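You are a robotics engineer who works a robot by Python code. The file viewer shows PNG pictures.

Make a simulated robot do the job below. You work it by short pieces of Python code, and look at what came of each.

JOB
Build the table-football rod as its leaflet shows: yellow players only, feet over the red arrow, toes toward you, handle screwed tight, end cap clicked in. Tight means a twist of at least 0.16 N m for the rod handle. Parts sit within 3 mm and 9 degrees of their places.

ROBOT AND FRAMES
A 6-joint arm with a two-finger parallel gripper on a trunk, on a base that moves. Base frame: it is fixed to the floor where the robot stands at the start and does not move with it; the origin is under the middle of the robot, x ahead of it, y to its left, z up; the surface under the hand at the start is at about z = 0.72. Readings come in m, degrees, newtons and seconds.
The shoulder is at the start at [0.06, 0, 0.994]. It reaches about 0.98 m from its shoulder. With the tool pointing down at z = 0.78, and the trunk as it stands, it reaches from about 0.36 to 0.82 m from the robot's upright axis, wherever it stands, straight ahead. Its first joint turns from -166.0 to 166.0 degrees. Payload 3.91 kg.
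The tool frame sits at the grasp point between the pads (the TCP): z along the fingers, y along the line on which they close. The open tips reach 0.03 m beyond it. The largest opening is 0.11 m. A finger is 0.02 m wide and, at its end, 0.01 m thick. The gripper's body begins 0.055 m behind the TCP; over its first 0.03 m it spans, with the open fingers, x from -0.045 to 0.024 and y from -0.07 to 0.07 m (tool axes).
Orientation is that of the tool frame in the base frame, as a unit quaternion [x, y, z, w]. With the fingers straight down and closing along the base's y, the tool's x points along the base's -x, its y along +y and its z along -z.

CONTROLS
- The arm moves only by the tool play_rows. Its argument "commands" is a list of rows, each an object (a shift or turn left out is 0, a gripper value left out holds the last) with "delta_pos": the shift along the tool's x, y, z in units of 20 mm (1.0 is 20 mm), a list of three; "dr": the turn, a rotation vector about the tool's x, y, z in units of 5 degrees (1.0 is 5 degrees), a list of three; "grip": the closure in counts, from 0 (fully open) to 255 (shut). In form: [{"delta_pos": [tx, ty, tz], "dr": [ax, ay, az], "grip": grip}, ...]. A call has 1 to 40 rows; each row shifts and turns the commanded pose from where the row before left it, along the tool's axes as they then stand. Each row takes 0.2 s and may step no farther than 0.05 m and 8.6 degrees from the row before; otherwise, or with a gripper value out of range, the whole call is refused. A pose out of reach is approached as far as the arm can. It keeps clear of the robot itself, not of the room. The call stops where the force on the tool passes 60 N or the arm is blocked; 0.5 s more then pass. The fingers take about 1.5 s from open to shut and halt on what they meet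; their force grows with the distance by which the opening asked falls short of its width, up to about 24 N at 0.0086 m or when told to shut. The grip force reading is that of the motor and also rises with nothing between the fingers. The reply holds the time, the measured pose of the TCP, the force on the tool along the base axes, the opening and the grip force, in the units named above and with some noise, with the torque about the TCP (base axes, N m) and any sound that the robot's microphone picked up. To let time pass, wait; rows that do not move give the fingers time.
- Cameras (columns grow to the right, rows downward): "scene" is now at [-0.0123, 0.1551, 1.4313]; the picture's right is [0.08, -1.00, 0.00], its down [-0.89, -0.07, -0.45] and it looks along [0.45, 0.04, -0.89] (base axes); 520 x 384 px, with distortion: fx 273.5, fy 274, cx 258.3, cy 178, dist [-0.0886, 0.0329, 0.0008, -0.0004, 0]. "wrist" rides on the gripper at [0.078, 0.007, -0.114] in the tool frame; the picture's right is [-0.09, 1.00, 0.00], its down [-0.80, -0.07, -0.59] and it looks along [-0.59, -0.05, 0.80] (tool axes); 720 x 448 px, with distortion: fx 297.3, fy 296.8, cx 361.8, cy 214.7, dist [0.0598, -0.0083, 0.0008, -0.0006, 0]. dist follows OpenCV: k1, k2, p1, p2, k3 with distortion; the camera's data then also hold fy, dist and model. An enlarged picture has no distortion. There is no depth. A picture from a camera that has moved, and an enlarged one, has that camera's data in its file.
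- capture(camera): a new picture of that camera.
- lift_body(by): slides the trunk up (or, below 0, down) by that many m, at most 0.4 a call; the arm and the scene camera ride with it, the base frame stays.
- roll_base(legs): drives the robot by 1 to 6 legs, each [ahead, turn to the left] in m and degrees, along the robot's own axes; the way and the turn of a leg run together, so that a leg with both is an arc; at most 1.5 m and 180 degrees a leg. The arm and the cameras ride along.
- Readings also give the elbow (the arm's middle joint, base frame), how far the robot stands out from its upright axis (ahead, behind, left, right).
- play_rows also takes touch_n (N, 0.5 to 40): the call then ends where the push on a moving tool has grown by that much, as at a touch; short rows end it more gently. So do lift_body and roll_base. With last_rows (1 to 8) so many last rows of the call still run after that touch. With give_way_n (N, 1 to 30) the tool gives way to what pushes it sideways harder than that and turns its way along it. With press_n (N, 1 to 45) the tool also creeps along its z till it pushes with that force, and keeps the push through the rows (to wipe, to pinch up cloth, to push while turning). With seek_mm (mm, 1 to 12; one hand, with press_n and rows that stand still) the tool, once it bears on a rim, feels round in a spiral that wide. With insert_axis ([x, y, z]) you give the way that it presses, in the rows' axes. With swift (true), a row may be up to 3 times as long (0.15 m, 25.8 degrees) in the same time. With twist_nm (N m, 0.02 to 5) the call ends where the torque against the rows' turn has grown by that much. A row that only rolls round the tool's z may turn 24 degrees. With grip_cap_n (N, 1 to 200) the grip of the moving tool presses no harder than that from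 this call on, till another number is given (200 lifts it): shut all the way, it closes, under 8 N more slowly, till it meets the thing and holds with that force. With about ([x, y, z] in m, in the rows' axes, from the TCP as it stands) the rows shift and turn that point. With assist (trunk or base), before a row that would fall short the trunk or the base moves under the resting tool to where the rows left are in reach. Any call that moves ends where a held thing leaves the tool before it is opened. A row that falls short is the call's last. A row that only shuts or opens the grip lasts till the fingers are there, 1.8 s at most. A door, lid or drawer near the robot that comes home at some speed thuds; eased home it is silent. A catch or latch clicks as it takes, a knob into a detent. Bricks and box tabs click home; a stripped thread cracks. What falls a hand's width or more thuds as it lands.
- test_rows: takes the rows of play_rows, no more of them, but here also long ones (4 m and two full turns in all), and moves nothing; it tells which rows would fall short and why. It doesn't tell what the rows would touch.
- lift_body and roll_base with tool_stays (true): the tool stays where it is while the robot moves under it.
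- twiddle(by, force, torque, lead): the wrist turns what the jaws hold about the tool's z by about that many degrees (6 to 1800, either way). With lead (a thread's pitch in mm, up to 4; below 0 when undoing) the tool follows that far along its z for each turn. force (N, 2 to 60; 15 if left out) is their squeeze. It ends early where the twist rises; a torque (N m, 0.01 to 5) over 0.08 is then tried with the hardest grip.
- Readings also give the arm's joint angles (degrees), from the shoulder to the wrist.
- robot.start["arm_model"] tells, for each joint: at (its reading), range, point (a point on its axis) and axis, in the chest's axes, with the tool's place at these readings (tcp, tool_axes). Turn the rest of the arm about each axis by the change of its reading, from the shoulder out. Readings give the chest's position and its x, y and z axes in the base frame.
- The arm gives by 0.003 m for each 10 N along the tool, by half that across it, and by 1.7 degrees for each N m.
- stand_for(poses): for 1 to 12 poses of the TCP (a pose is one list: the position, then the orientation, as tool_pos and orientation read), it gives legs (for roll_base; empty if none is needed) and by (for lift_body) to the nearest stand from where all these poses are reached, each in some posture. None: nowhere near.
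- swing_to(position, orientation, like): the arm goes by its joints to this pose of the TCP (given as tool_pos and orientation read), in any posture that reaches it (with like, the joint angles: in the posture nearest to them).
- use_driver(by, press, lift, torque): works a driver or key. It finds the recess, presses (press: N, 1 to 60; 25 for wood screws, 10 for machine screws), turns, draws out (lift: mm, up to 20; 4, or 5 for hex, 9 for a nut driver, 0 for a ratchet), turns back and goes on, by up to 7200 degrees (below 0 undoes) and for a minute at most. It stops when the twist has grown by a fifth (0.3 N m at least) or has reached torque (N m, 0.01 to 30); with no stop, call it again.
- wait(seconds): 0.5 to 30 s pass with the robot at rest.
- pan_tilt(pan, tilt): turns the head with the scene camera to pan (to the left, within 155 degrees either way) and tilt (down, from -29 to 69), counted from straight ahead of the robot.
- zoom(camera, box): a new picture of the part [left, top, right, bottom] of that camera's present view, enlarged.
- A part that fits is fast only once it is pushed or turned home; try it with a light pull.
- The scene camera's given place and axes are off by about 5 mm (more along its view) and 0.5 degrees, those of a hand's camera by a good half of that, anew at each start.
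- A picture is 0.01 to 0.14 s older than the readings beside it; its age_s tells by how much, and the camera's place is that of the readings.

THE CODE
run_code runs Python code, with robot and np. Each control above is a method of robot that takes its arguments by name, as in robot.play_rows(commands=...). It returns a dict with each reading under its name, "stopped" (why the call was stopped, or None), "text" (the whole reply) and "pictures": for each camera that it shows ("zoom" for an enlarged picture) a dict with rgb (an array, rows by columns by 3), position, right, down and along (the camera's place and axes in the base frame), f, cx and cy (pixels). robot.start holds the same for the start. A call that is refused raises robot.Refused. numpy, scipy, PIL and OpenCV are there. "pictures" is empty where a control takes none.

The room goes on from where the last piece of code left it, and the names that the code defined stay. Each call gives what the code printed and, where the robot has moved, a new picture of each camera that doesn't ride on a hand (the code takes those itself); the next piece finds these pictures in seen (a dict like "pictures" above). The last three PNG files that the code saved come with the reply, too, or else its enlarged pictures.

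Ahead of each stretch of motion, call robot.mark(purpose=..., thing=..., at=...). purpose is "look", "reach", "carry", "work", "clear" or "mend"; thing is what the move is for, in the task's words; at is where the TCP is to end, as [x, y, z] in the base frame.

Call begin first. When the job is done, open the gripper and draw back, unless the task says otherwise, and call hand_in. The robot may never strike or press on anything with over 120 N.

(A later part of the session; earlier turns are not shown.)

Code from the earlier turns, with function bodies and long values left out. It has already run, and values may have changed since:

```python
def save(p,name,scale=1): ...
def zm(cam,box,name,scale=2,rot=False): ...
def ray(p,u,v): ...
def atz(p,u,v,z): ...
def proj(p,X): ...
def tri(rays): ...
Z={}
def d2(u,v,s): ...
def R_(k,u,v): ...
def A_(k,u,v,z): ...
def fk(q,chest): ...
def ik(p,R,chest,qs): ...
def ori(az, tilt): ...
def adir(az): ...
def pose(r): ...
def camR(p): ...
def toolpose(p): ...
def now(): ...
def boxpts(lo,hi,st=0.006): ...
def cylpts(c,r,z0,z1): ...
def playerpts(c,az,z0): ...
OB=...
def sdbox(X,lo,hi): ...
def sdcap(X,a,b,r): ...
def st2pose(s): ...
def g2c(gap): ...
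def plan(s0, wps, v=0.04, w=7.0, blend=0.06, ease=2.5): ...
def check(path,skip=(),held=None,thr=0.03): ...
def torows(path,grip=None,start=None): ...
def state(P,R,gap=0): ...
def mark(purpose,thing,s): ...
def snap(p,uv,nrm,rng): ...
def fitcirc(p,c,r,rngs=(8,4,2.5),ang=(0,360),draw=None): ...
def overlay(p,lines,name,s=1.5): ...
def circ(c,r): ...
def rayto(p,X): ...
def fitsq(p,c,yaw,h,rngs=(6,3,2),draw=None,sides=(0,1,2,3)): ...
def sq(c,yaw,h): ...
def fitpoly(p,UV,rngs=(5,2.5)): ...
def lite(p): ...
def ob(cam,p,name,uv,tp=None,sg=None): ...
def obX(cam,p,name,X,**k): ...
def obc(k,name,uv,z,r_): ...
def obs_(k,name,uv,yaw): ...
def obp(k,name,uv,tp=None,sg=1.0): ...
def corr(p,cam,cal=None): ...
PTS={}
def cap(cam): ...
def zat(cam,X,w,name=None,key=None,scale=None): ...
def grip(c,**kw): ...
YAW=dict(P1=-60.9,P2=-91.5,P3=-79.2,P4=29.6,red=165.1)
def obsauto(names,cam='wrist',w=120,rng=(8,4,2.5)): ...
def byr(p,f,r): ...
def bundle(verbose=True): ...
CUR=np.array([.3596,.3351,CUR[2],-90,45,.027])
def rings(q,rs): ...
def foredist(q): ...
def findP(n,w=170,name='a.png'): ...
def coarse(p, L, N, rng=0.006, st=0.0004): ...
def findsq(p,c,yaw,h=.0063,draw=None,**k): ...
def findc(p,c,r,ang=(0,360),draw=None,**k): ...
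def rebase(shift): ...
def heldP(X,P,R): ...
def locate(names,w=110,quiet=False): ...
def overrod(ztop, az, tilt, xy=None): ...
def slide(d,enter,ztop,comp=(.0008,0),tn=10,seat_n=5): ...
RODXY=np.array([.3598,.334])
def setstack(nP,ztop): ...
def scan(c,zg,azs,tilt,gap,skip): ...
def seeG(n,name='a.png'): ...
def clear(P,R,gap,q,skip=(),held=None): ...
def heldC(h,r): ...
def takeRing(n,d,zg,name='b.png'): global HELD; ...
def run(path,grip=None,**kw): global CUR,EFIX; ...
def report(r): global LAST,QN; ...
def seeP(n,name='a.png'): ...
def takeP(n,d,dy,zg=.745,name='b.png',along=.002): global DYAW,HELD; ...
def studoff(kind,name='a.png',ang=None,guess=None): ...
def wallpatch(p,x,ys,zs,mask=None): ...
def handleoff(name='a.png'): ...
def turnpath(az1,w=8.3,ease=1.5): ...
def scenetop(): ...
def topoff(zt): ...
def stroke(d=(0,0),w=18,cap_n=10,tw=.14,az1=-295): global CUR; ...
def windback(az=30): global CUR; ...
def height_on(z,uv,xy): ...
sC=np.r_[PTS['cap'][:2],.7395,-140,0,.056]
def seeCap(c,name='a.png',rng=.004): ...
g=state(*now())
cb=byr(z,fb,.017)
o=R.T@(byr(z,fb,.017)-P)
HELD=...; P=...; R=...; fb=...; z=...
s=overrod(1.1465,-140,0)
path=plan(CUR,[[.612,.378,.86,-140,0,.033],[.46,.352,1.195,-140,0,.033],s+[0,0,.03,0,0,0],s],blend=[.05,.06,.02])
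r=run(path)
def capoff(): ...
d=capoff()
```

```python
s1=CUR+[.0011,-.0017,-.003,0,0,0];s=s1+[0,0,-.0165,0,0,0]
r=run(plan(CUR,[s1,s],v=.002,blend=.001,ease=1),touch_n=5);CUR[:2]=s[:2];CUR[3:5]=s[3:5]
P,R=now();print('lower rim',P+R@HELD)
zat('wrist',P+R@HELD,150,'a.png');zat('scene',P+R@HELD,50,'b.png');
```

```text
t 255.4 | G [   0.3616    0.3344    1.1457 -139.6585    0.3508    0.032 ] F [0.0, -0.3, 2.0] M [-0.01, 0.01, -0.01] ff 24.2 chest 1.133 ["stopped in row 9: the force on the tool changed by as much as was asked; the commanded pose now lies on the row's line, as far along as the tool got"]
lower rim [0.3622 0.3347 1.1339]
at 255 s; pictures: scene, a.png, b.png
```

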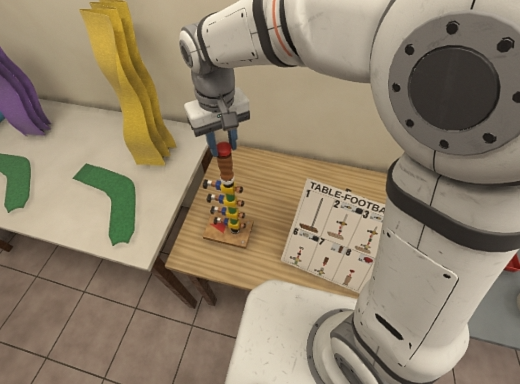

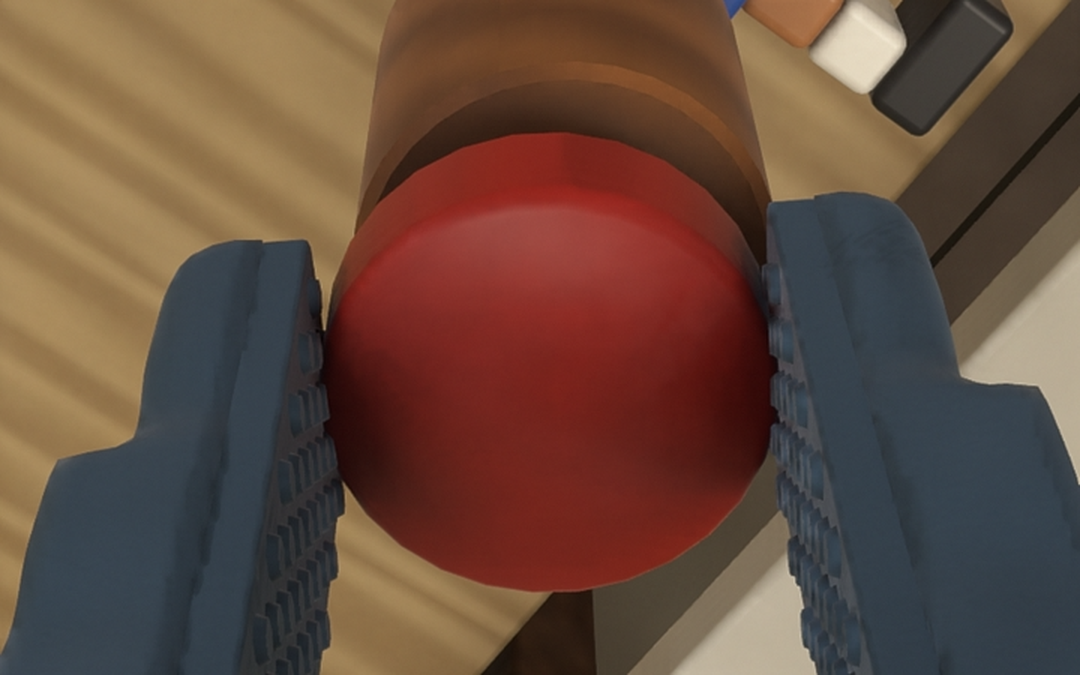

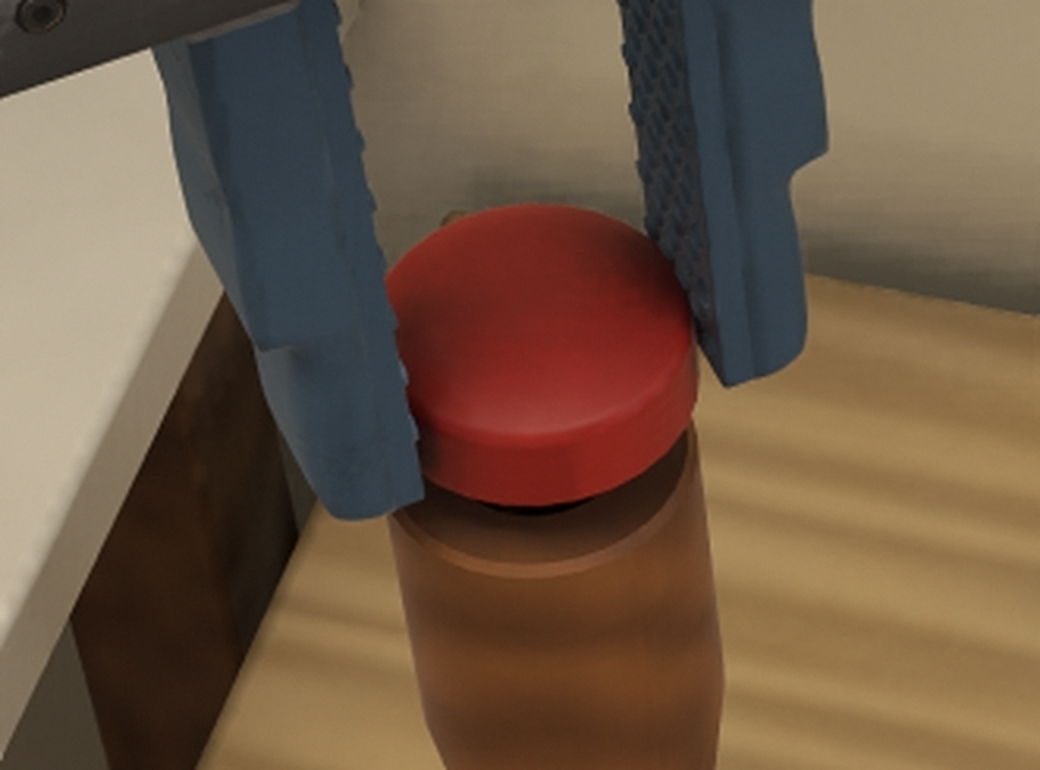

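```python
def capoff(gap=None):
    P,R=now();az=state(P,R)[3];c=P+R@HELD;z=zat('wrist',c-[0,0,.004],150,None,'wc')
    fb=findc(z,c,.017,ang=(az-70,az+70),rng=.0012);cb=fb[0]
    zt=1.1265 if gap is None else cb[2]-gap
    ho=findc(z,np.r_[cb[:2],zt],.016,ang=(az-55,az+55),rng=.003,st=.0003)
    print('cap',fb,'\nhandle rim',ho,'\noff',(ho[0]-cb)*1e3,(byr(z,ho,.016)-byr(z,fb,.017))*1e3)
    overlay(z,[circ(cb,.017),circ(ho[0],ho[1])],'a.png')
    zs=zat('scene',c,50,None,'sc');a=findc(zs,cb,.017,ang=(150,260),rng=.003);b=findc(zs,a[0]+ho[0]-cb,.016,ang=(150,260),rng=.001);print('scene',a,b,(b[0]-a[0])*1e3)
    overlay(zs,[circ(a[0],a[1]),circ(b[0],b[1]),circ(b[0],.00933)],'b.png',2)
    return ho[0]-cb
d=capoff(.0078)
```

```text
cap (array([0.3621, 0.3347, 1.1339]), np.float64(0.016965444408256806), 2.8189162401149465e-05) 
handle rim (array([0.3655, 0.3372, 1.1261]), np.float64(0.01786361348686147), 2.85561405882033e-05) 
off [ 3.3385  2.5159 -7.8   ] [-3.6904 -2.8238  8.6623]
scene (array([0.3633, 0.3346, 1.1339]), np.float64(0.016955177770225253), 4.456870393264312e-06) (array([0.3697, 0.3375, 1.1261]), np.float64(0.017263396587904982), 5.489149598714507e-06) [ 6.4185  2.927  -7.8   ]
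at 255 s; pictures: a.png, b.png
```

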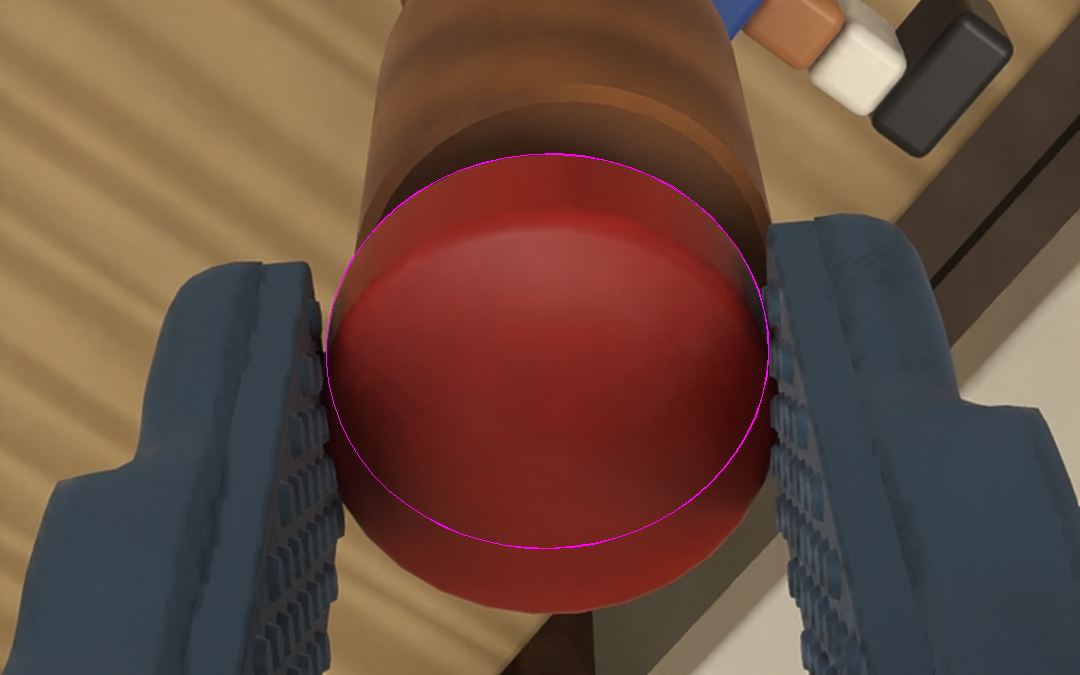

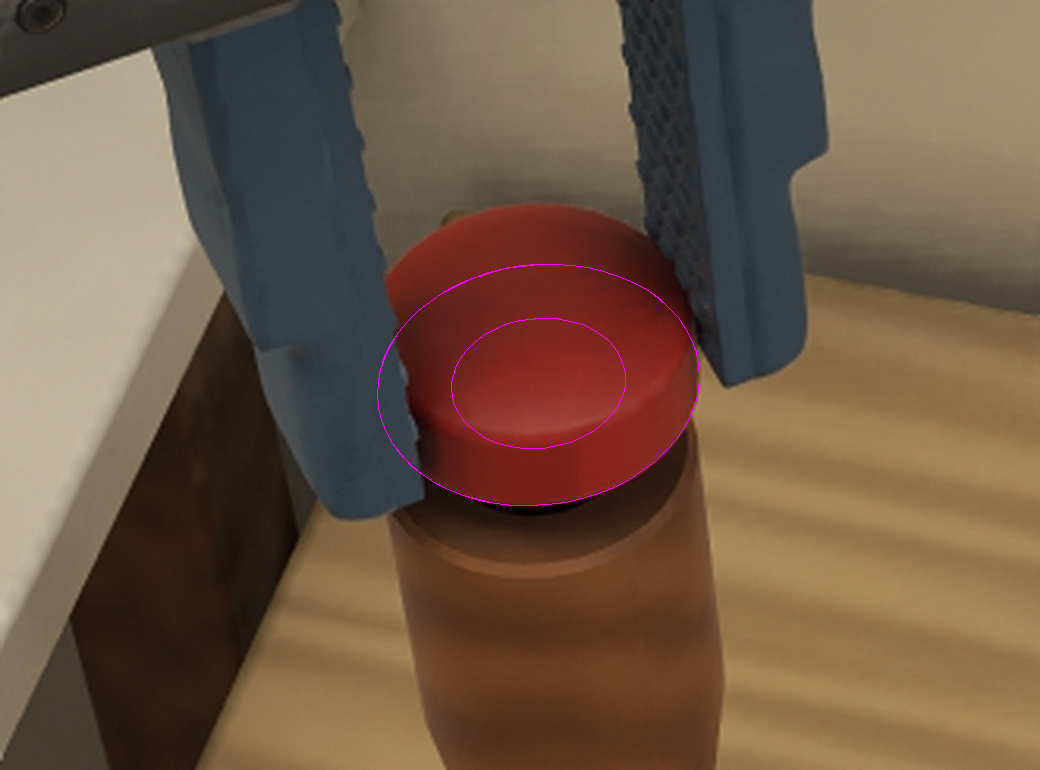

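```python
P,R=now();az=state(P,R)[3];z=Z['wc'];fb=findc(z,P+R@HELD,.017,ang=(az-70,az+70),rng=.0012);cb=fb[0]
for gap in (.007,.0078):
    e=A_('wc',563,102,cb[2]-gap);ho=fitcirc(z,e-.016*adir(az),.016,rngs=(4,3,2),ang=(az-65,az+65));print(gap,ho,(ho[0]-cb)*1e3,(byr(z,ho,.016)-cb)*1e3)
    zs=Z['sc'];a=findc(zs,cb,.017,ang=(150,260),rng=.003);b=fitcirc(zs,a[0]+ho[0]-cb,.016,rngs=(3,2),ang=(140,265));print('  scene',b,(b[0]-a[0])*1e3)
overlay(z,[circ(cb,.017),circ(ho[0],ho[1])],'a.png')
```

```text
0.007 (array([0.3612, 0.3362, 1.1269]), np.float64(0.018182706775180947), 6.302438930972168e-05) [-0.9838  1.5056 -7.    ] [-8.4057 -4.4055 11.5018]
  scene (array([0.3625, 0.3358, 1.1269]), np.float64(0.01606269020450258), 0.00016157148409534292) [-0.7603  1.1927 -7.    ]
0.0078 (array([0.3597, 0.3348, 1.1261]), np.float64(0.015927085915108066), 2.014936044472844e-05) [-2.4558  0.1346 -7.8   ] [-2.1795  0.3537 -8.5093]
  scene (array([0.3609, 0.3348, 1.1261]), np.float64(0.016011078532570038), 5.662021260529823e-06) [-2.428   0.2161 -7.8   ]
at 255 s; pictures: a.png
```

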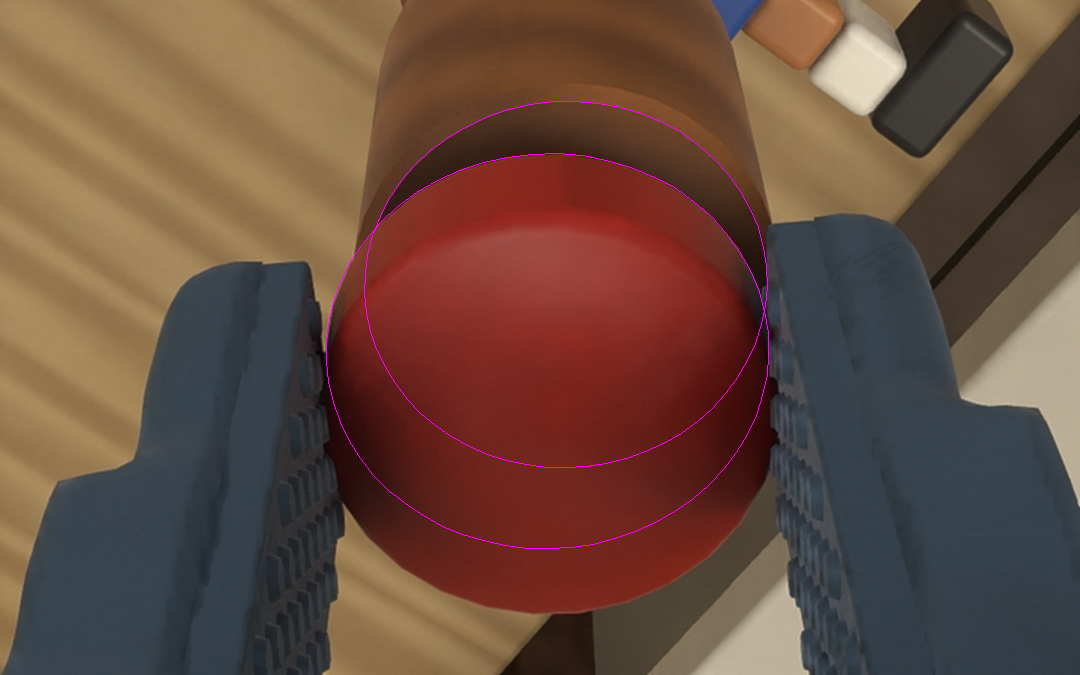

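```python
mark('carry','end cap',overrod(1.1265,-140,0))
s0=CUR+[-.0008,.0001,.001,0,0,0];s1=CUR+[-.0023,.0002,.001,0,0,0];s=s1+[0,0,-.0105,0,0,0]
r=run(np.vstack([s0,s1,plan(s1,[s],v=.0012,ease=1.5)]),touch_n=6);CUR[:2]=s[:2];CUR[3:5]=s[3:5]
P,R=now();print('lower rim',P+R@HELD)
zat('wrist',P+R@HELD,150,'a.png','wc');zat('scene',P+R@HELD,50,'b.png','sc');
```

```text
t 258.4 | G [   0.3587    0.3341    1.1406 -139.6599    0.2851    0.032 ] F [0.2, 0.2, 2.3] M [0.01, -0.03, -0.02] ff 23.9 chest 1.133 ["stopped in row 12: the force on the tool changed by as much as was asked; the commanded pose now lies on the row's line, as far along as the tool got"]
lower rim [0.3593 0.3344 1.1288]
at 258 s; pictures: scene, a.png, b.png
```

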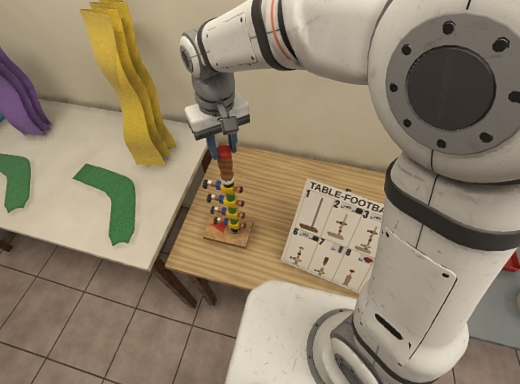

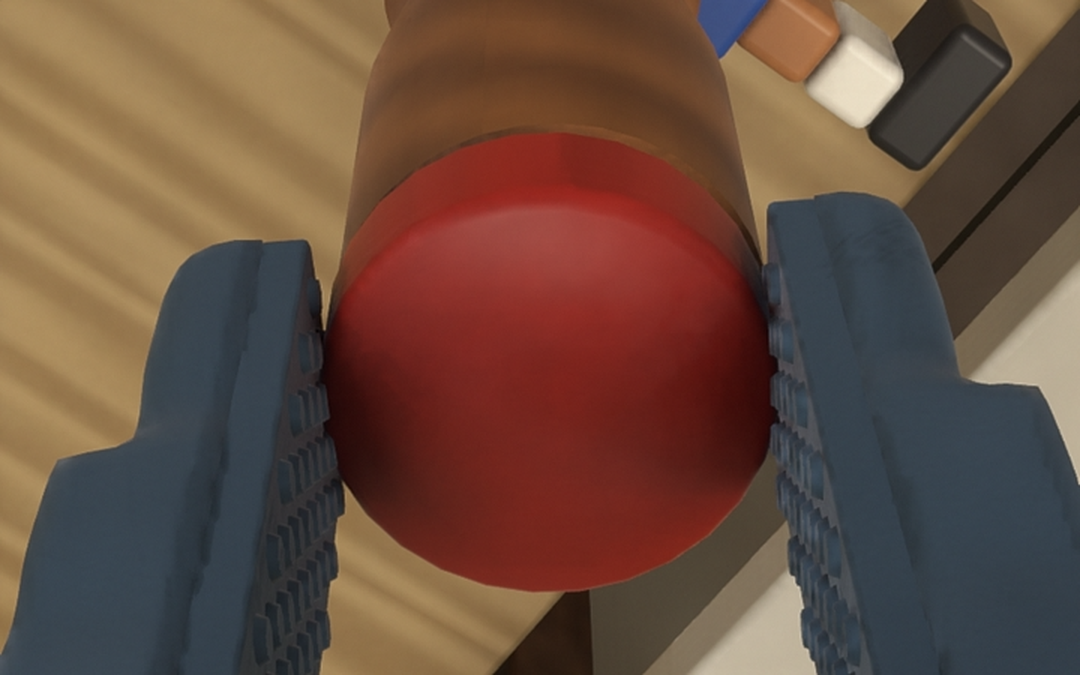

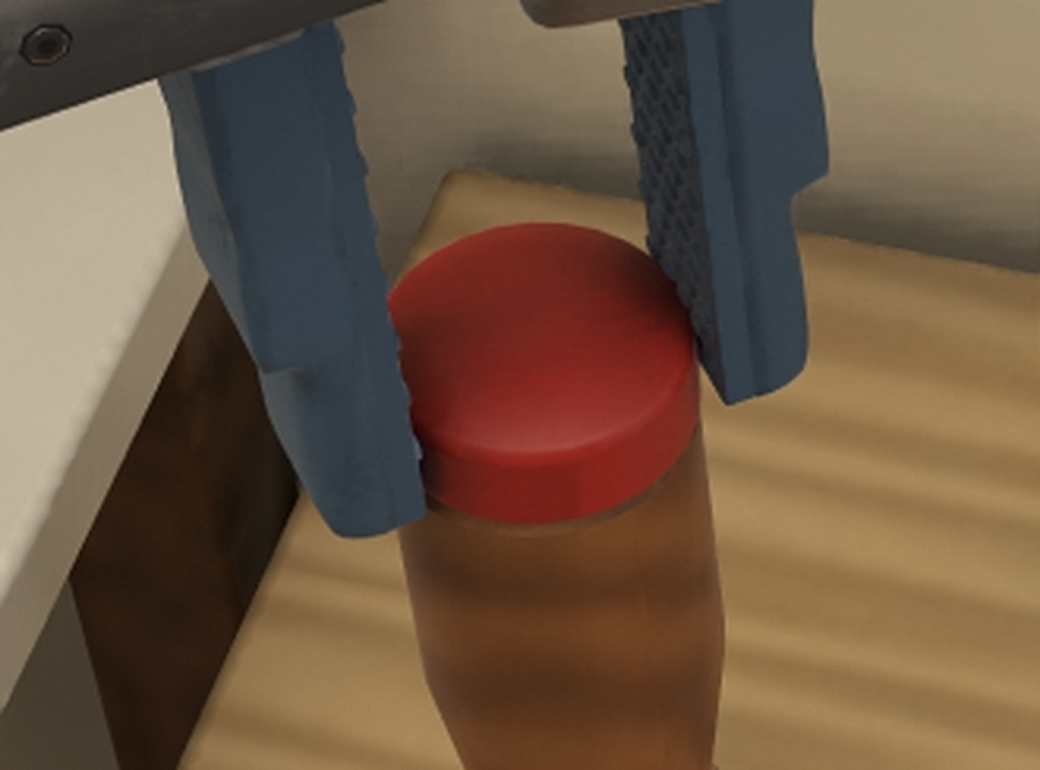

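```python
mark('work','end cap',overrod(1.1265,-140,0))
s=CUR+[0,0,-.011,0,0,0]
r=run(plan(CUR,[s],v=.001,ease=1),touch_n=22);CUR[:2]=s[:2];CUR[3:5]=s[3:5];print(r['text'])
P,R=now();print('lower rim',P+R@HELD)
zat('wrist',P+R@HELD,150,'a.png','wc');zat('scene',P+R@HELD,50,'b.png','sc');
```

```text
t 261.0 | G [   0.3591    0.3334    1.1387 -139.6105   -0.1987    0.032 ] F [1.5, -0.1, 21.0] M [-0.08, -0.02, -0.02] ff 24.4 chest 1.1346 ['heard: snap']
   err mm/deg [ 1.19  1.33  9.07 -0.01 -0.27  0.39]
time_s: 261.0
tool_pos: [0.3591, 0.3355, 1.1579]
orientation: [-0.345, 0.939, -0.001, 0.002]
contact_force: [1.5, -0.1, 21.0]
moment: [-0.08, -0.02, -0.02]
finger_gap: 0.032
finger_force: 24.4
joint angles: [-48.4, 10.8, 0.0, 109.8, -0.4, 59.3, 8.2]
elbow: [0.1354, 0.0858, 1.5208]
joints allow a turn about the tool's z of: [160.0, -180.0]
trunk travel left (down, up): [-0.559, 0.051]
robot x, y, heading: [-0.0048, 0.0043, -0.1]
stands out: [0.415, 0.26, 0.393, 0.263]
chest position: [-0.0006, -0.0004, 1.1346]
chest axes: [[1.0, 0.0, 0.0007], [0.0, 1.0, 0.0008], [-0.0007, -0.0008, 1.0]]
head pan, tilt: [14.0, 54.0]
heard: snap
lower rim [0.3598 0.3338 1.1268]
at 261 s; pictures: scene, a.png, b.png
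```

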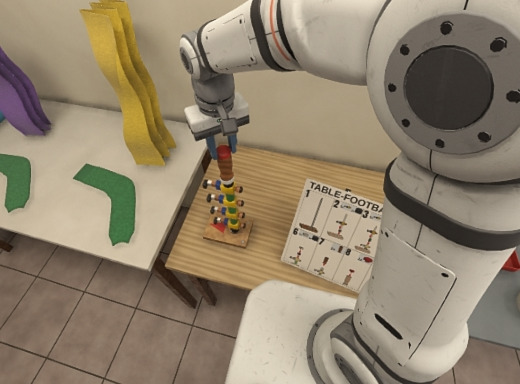

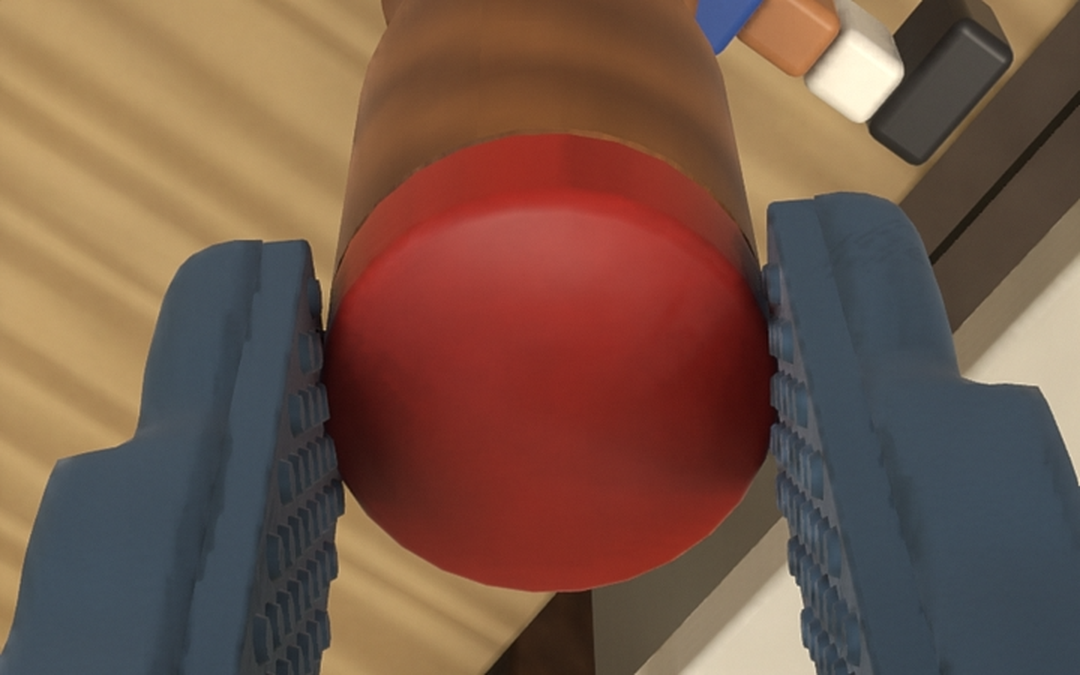

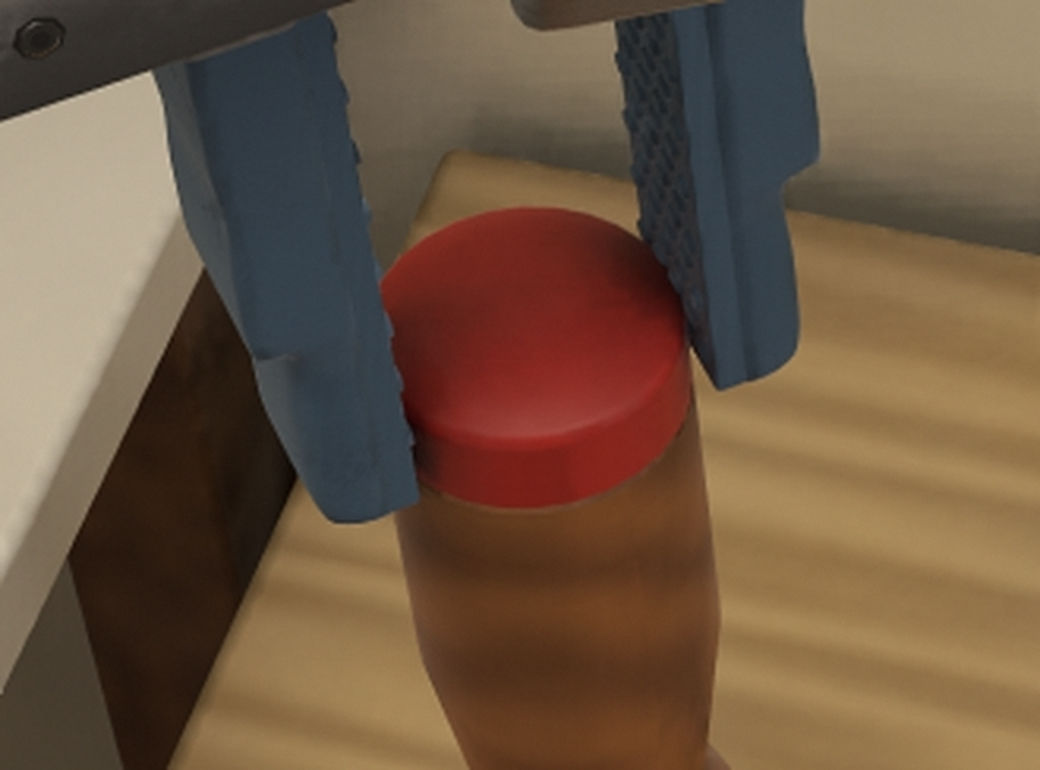

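```python
mark('work','end cap',overrod(1.1275,-140,0))
for i in range(4):
    Fz=LAST['contact_force'][2]
    if Fz<-2: break
    dz=.0015 if i==0 else (Fz+3.2)/2700
    s=CUR+[0,0,dz,0,0,0];r=run(plan(CUR,[s],v=.003,ease=1))
P,R=now();print('lower rim',P+R@HELD)
zat('wrist',P+R@HELD,150,'a.png','wc');zat('scene',P+R@HELD,50,'b.png','sc');
```

```text
t 261.4 | G [   0.3592    0.3335    1.1386 -139.6278   -0.1544    0.032 ] F [0.9, -1.5, 16.2] M [-0.06, -0.1, -0.03] ff 23.8 chest 1.1344 []
   err mm/deg [ 1.25  1.41  7.51 -0.05 -0.24  0.37]
t 262.3 | G [   0.3583    0.334     1.139  -139.6615    0.0965    0.032 ] F [-1.4, 2.5, 2.0] M [0.01, -0.11, 0.05] ff 23.9 chest 1.1316 []
   err mm/deg [ 0.32  1.95  0.67 -0.1   0.04  0.34]
t 262.8 | G [   0.3589    0.3348    1.1388 -139.5453    0.2825    0.032 ] F [0.6, -0.2, -1.5] M [0.0, -0.07, 0.04] ff 24.1 chest 1.1317 []
   err mm/deg [ 0.92  2.75 -1.4  -0.28  0.13  0.45]
t 263.2 | G [   0.359     0.3347    1.1388 -139.5216    0.2959    0.032 ] F [-1.0, 2.4, -2.2] M [0.07, 0.0, 0.06] ff 23.9 chest 1.1317 []
   err mm/deg [ 1.01  2.64 -2.05 -0.26  0.17  0.48]
lower rim [0.3596 0.3351 1.127 ]
at 263 s; pictures: scene, a.png, b.png
```

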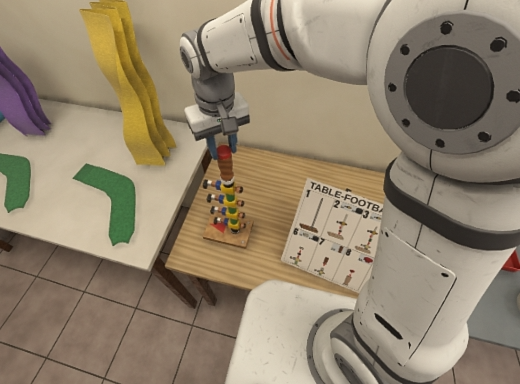

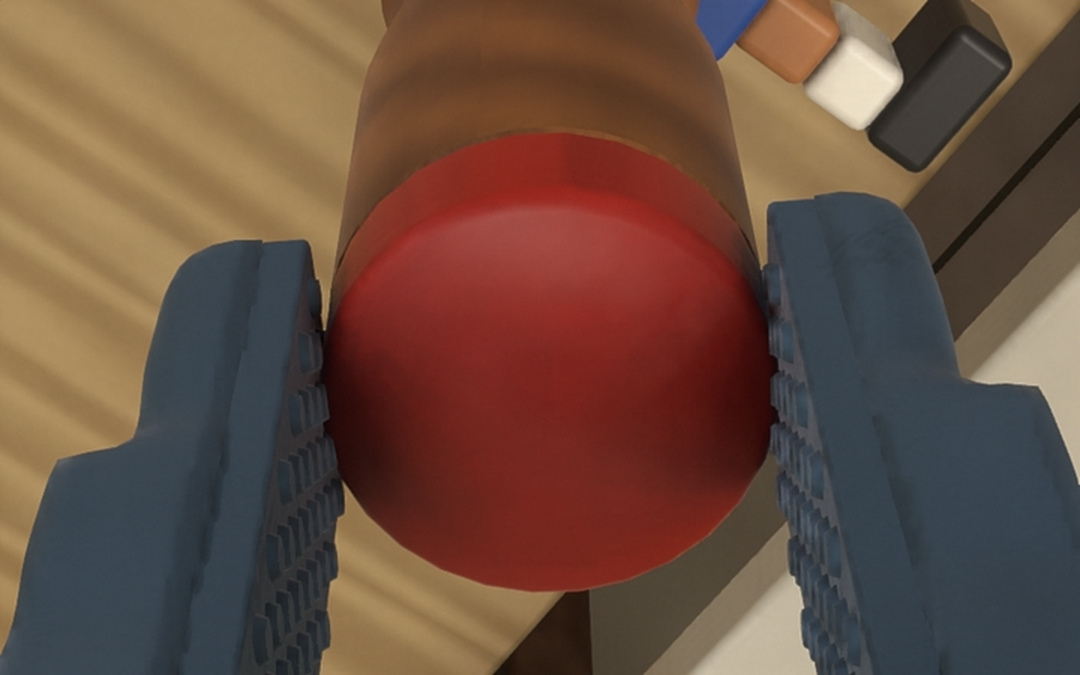

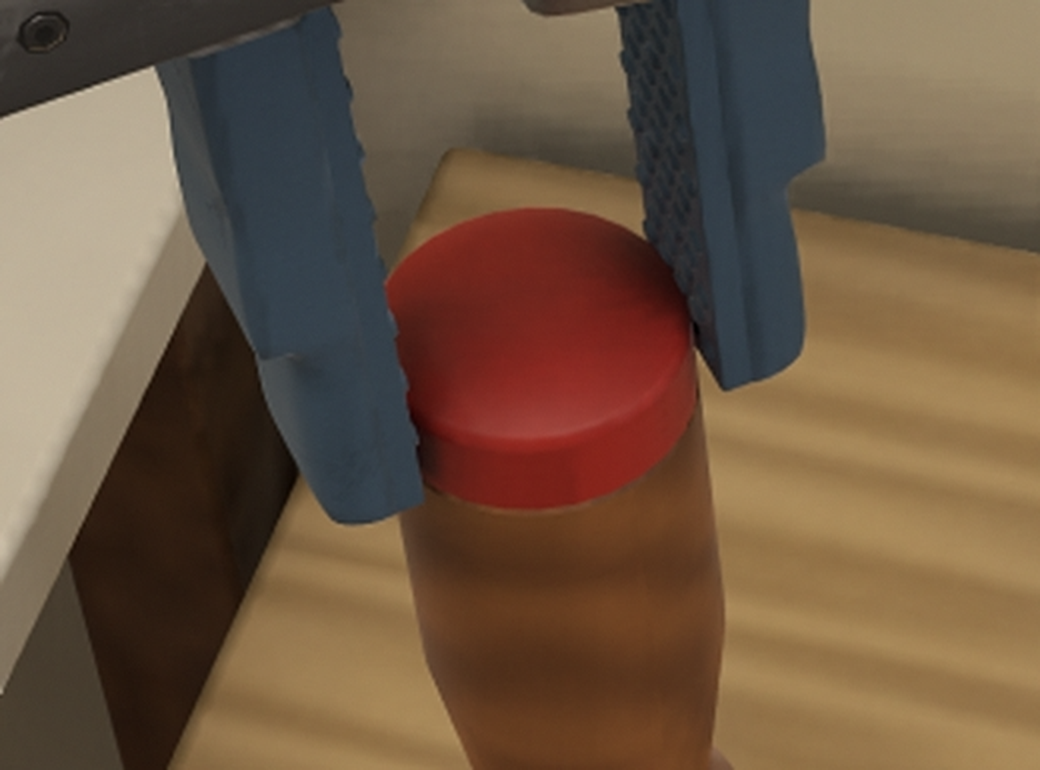

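```python
s0=CUR.copy();s0[5]=.056
s=[.43,.17,1.23,-150,0,.11]
path=plan(s0,[np.r_[CUR[:2],1.205,-140,0,.08],s],blend=.035);check(path)
mark('clear','end cap',s);grip(g2c(.056));r=run(path,'path')
z=zat('scene',np.r_[RODXY,.96],160,None,'fin')
save(z,'a.png',2)
overlay(z,[sq(np.r_[RODXY+[0,.0015],.802+.07*i],0.2,.012)[2:4] for i in range(4)]+[circ(np.r_[RODXY,1.1265],.017)],'x.png',2)
zat('scene',np.r_[RODXY,.85],90,'b.png')
zat('scene',[.45,-.02,.82],260,'c.png');
z=zat('wrist',PTS['red'],120);print(proj(cap('wrist'),PTS['red']))
```

```text
8 rows; q range [-48.   1. 105.  -0.  62.  -5.] [-25.   9. 109.  -0.  72.   8.] max step [5.1 2.3 2.8 0.2 4.2 3. ]
    rod (0.022, 'fing', [0.358, 0.332, 1.154])
t 264.1 | G [   0.3581    0.3335    1.1392 -139.5823    0.2754    0.0563] F [-0.1, 0.2, -0.1] M [0.02, -0.01, 0.01] ff 0.1 chest 1.1318 ['mean force: [-0.36, 0.51, -0.82]']
t 266.1 | G [   0.4317    0.1707    1.2289 -149.6775    0.2003    0.1081] F [0.5, 0.1, 0.3] M [-0.02, 0.04, 0.02] ff 0.1 chest 1.1318 []
   err mm/deg [ 1.72  0.66 -1.08 -0.11  0.17  0.32]
[[243.9583  62.1207]]
at 266 s; pictures: scene, x.png, b.png, c.png
```

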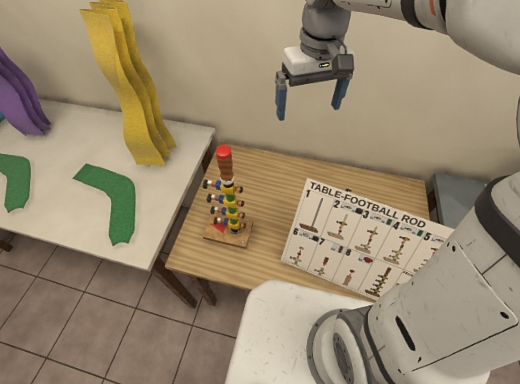

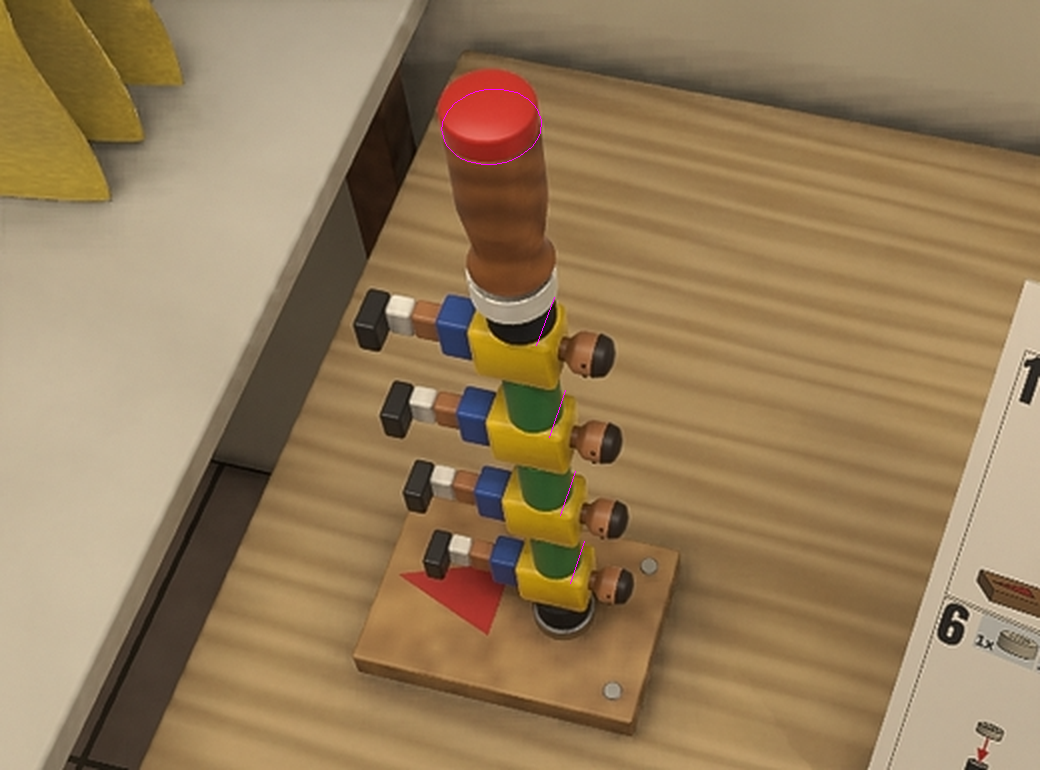

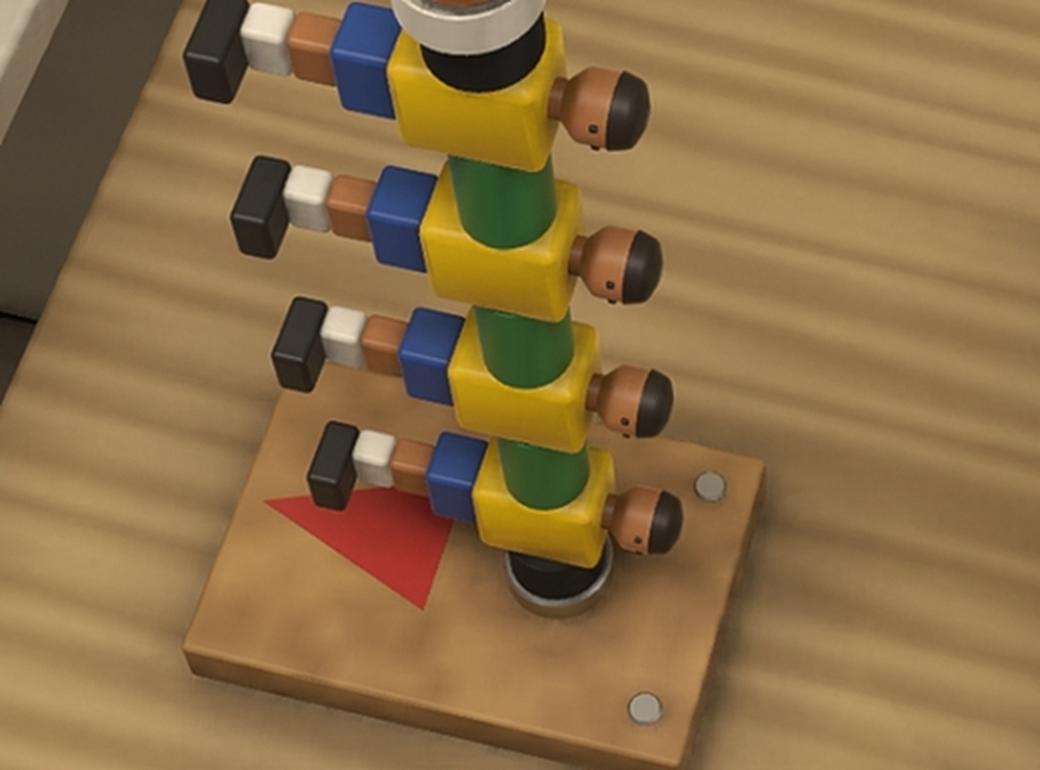

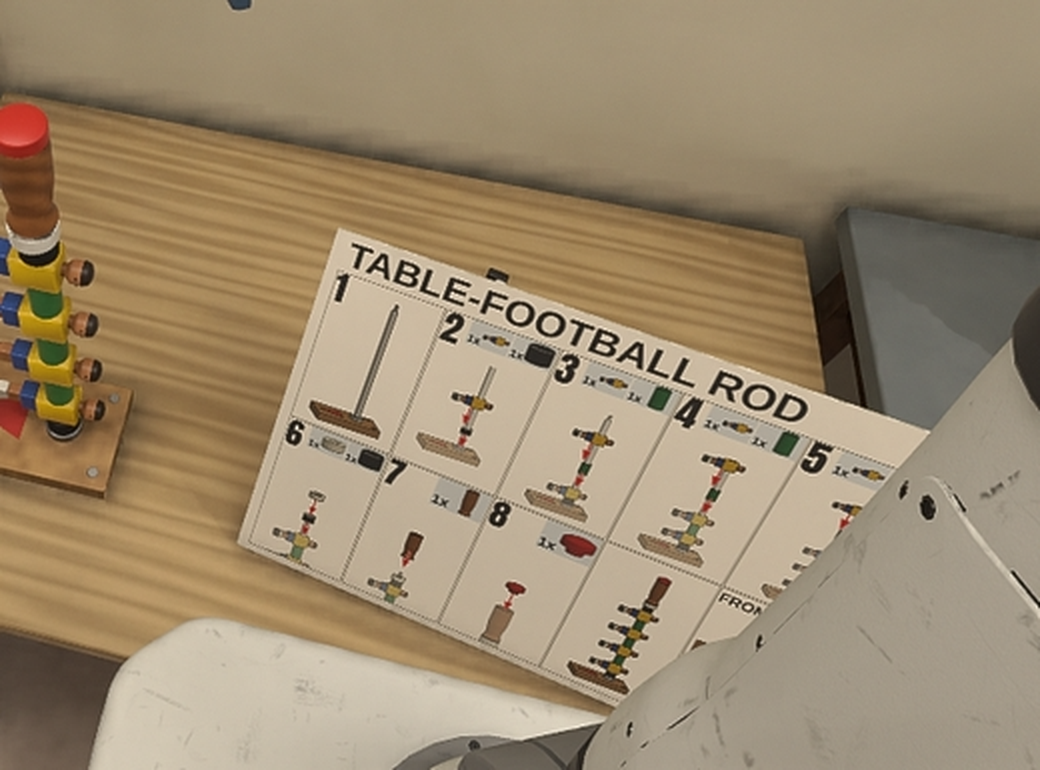

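```python
z=zat('wrist',PTS['red'],120);f=findsq(z,PTS['red'],YAW['red'],draw='a.png');print(f,(f[0]-PTS['red'])*1e3)
```

```text
(array([ 0.5496, -0.0174,  0.7531]), np.float64(165.28658061814983), np.float64(0.00629663173978256), 1.91699031464607e-06) [ 0.0658 -1.0125  0.    ]
at 266 s; pictures: a.png
```

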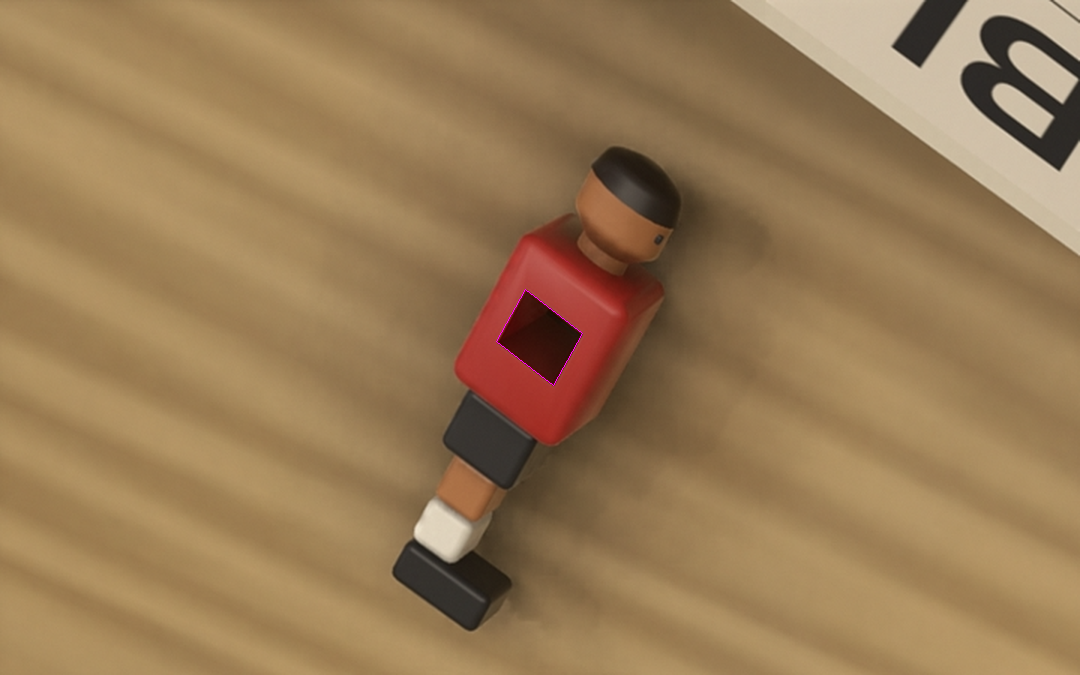

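Request:
hand_in()

```text
Handed in.
```

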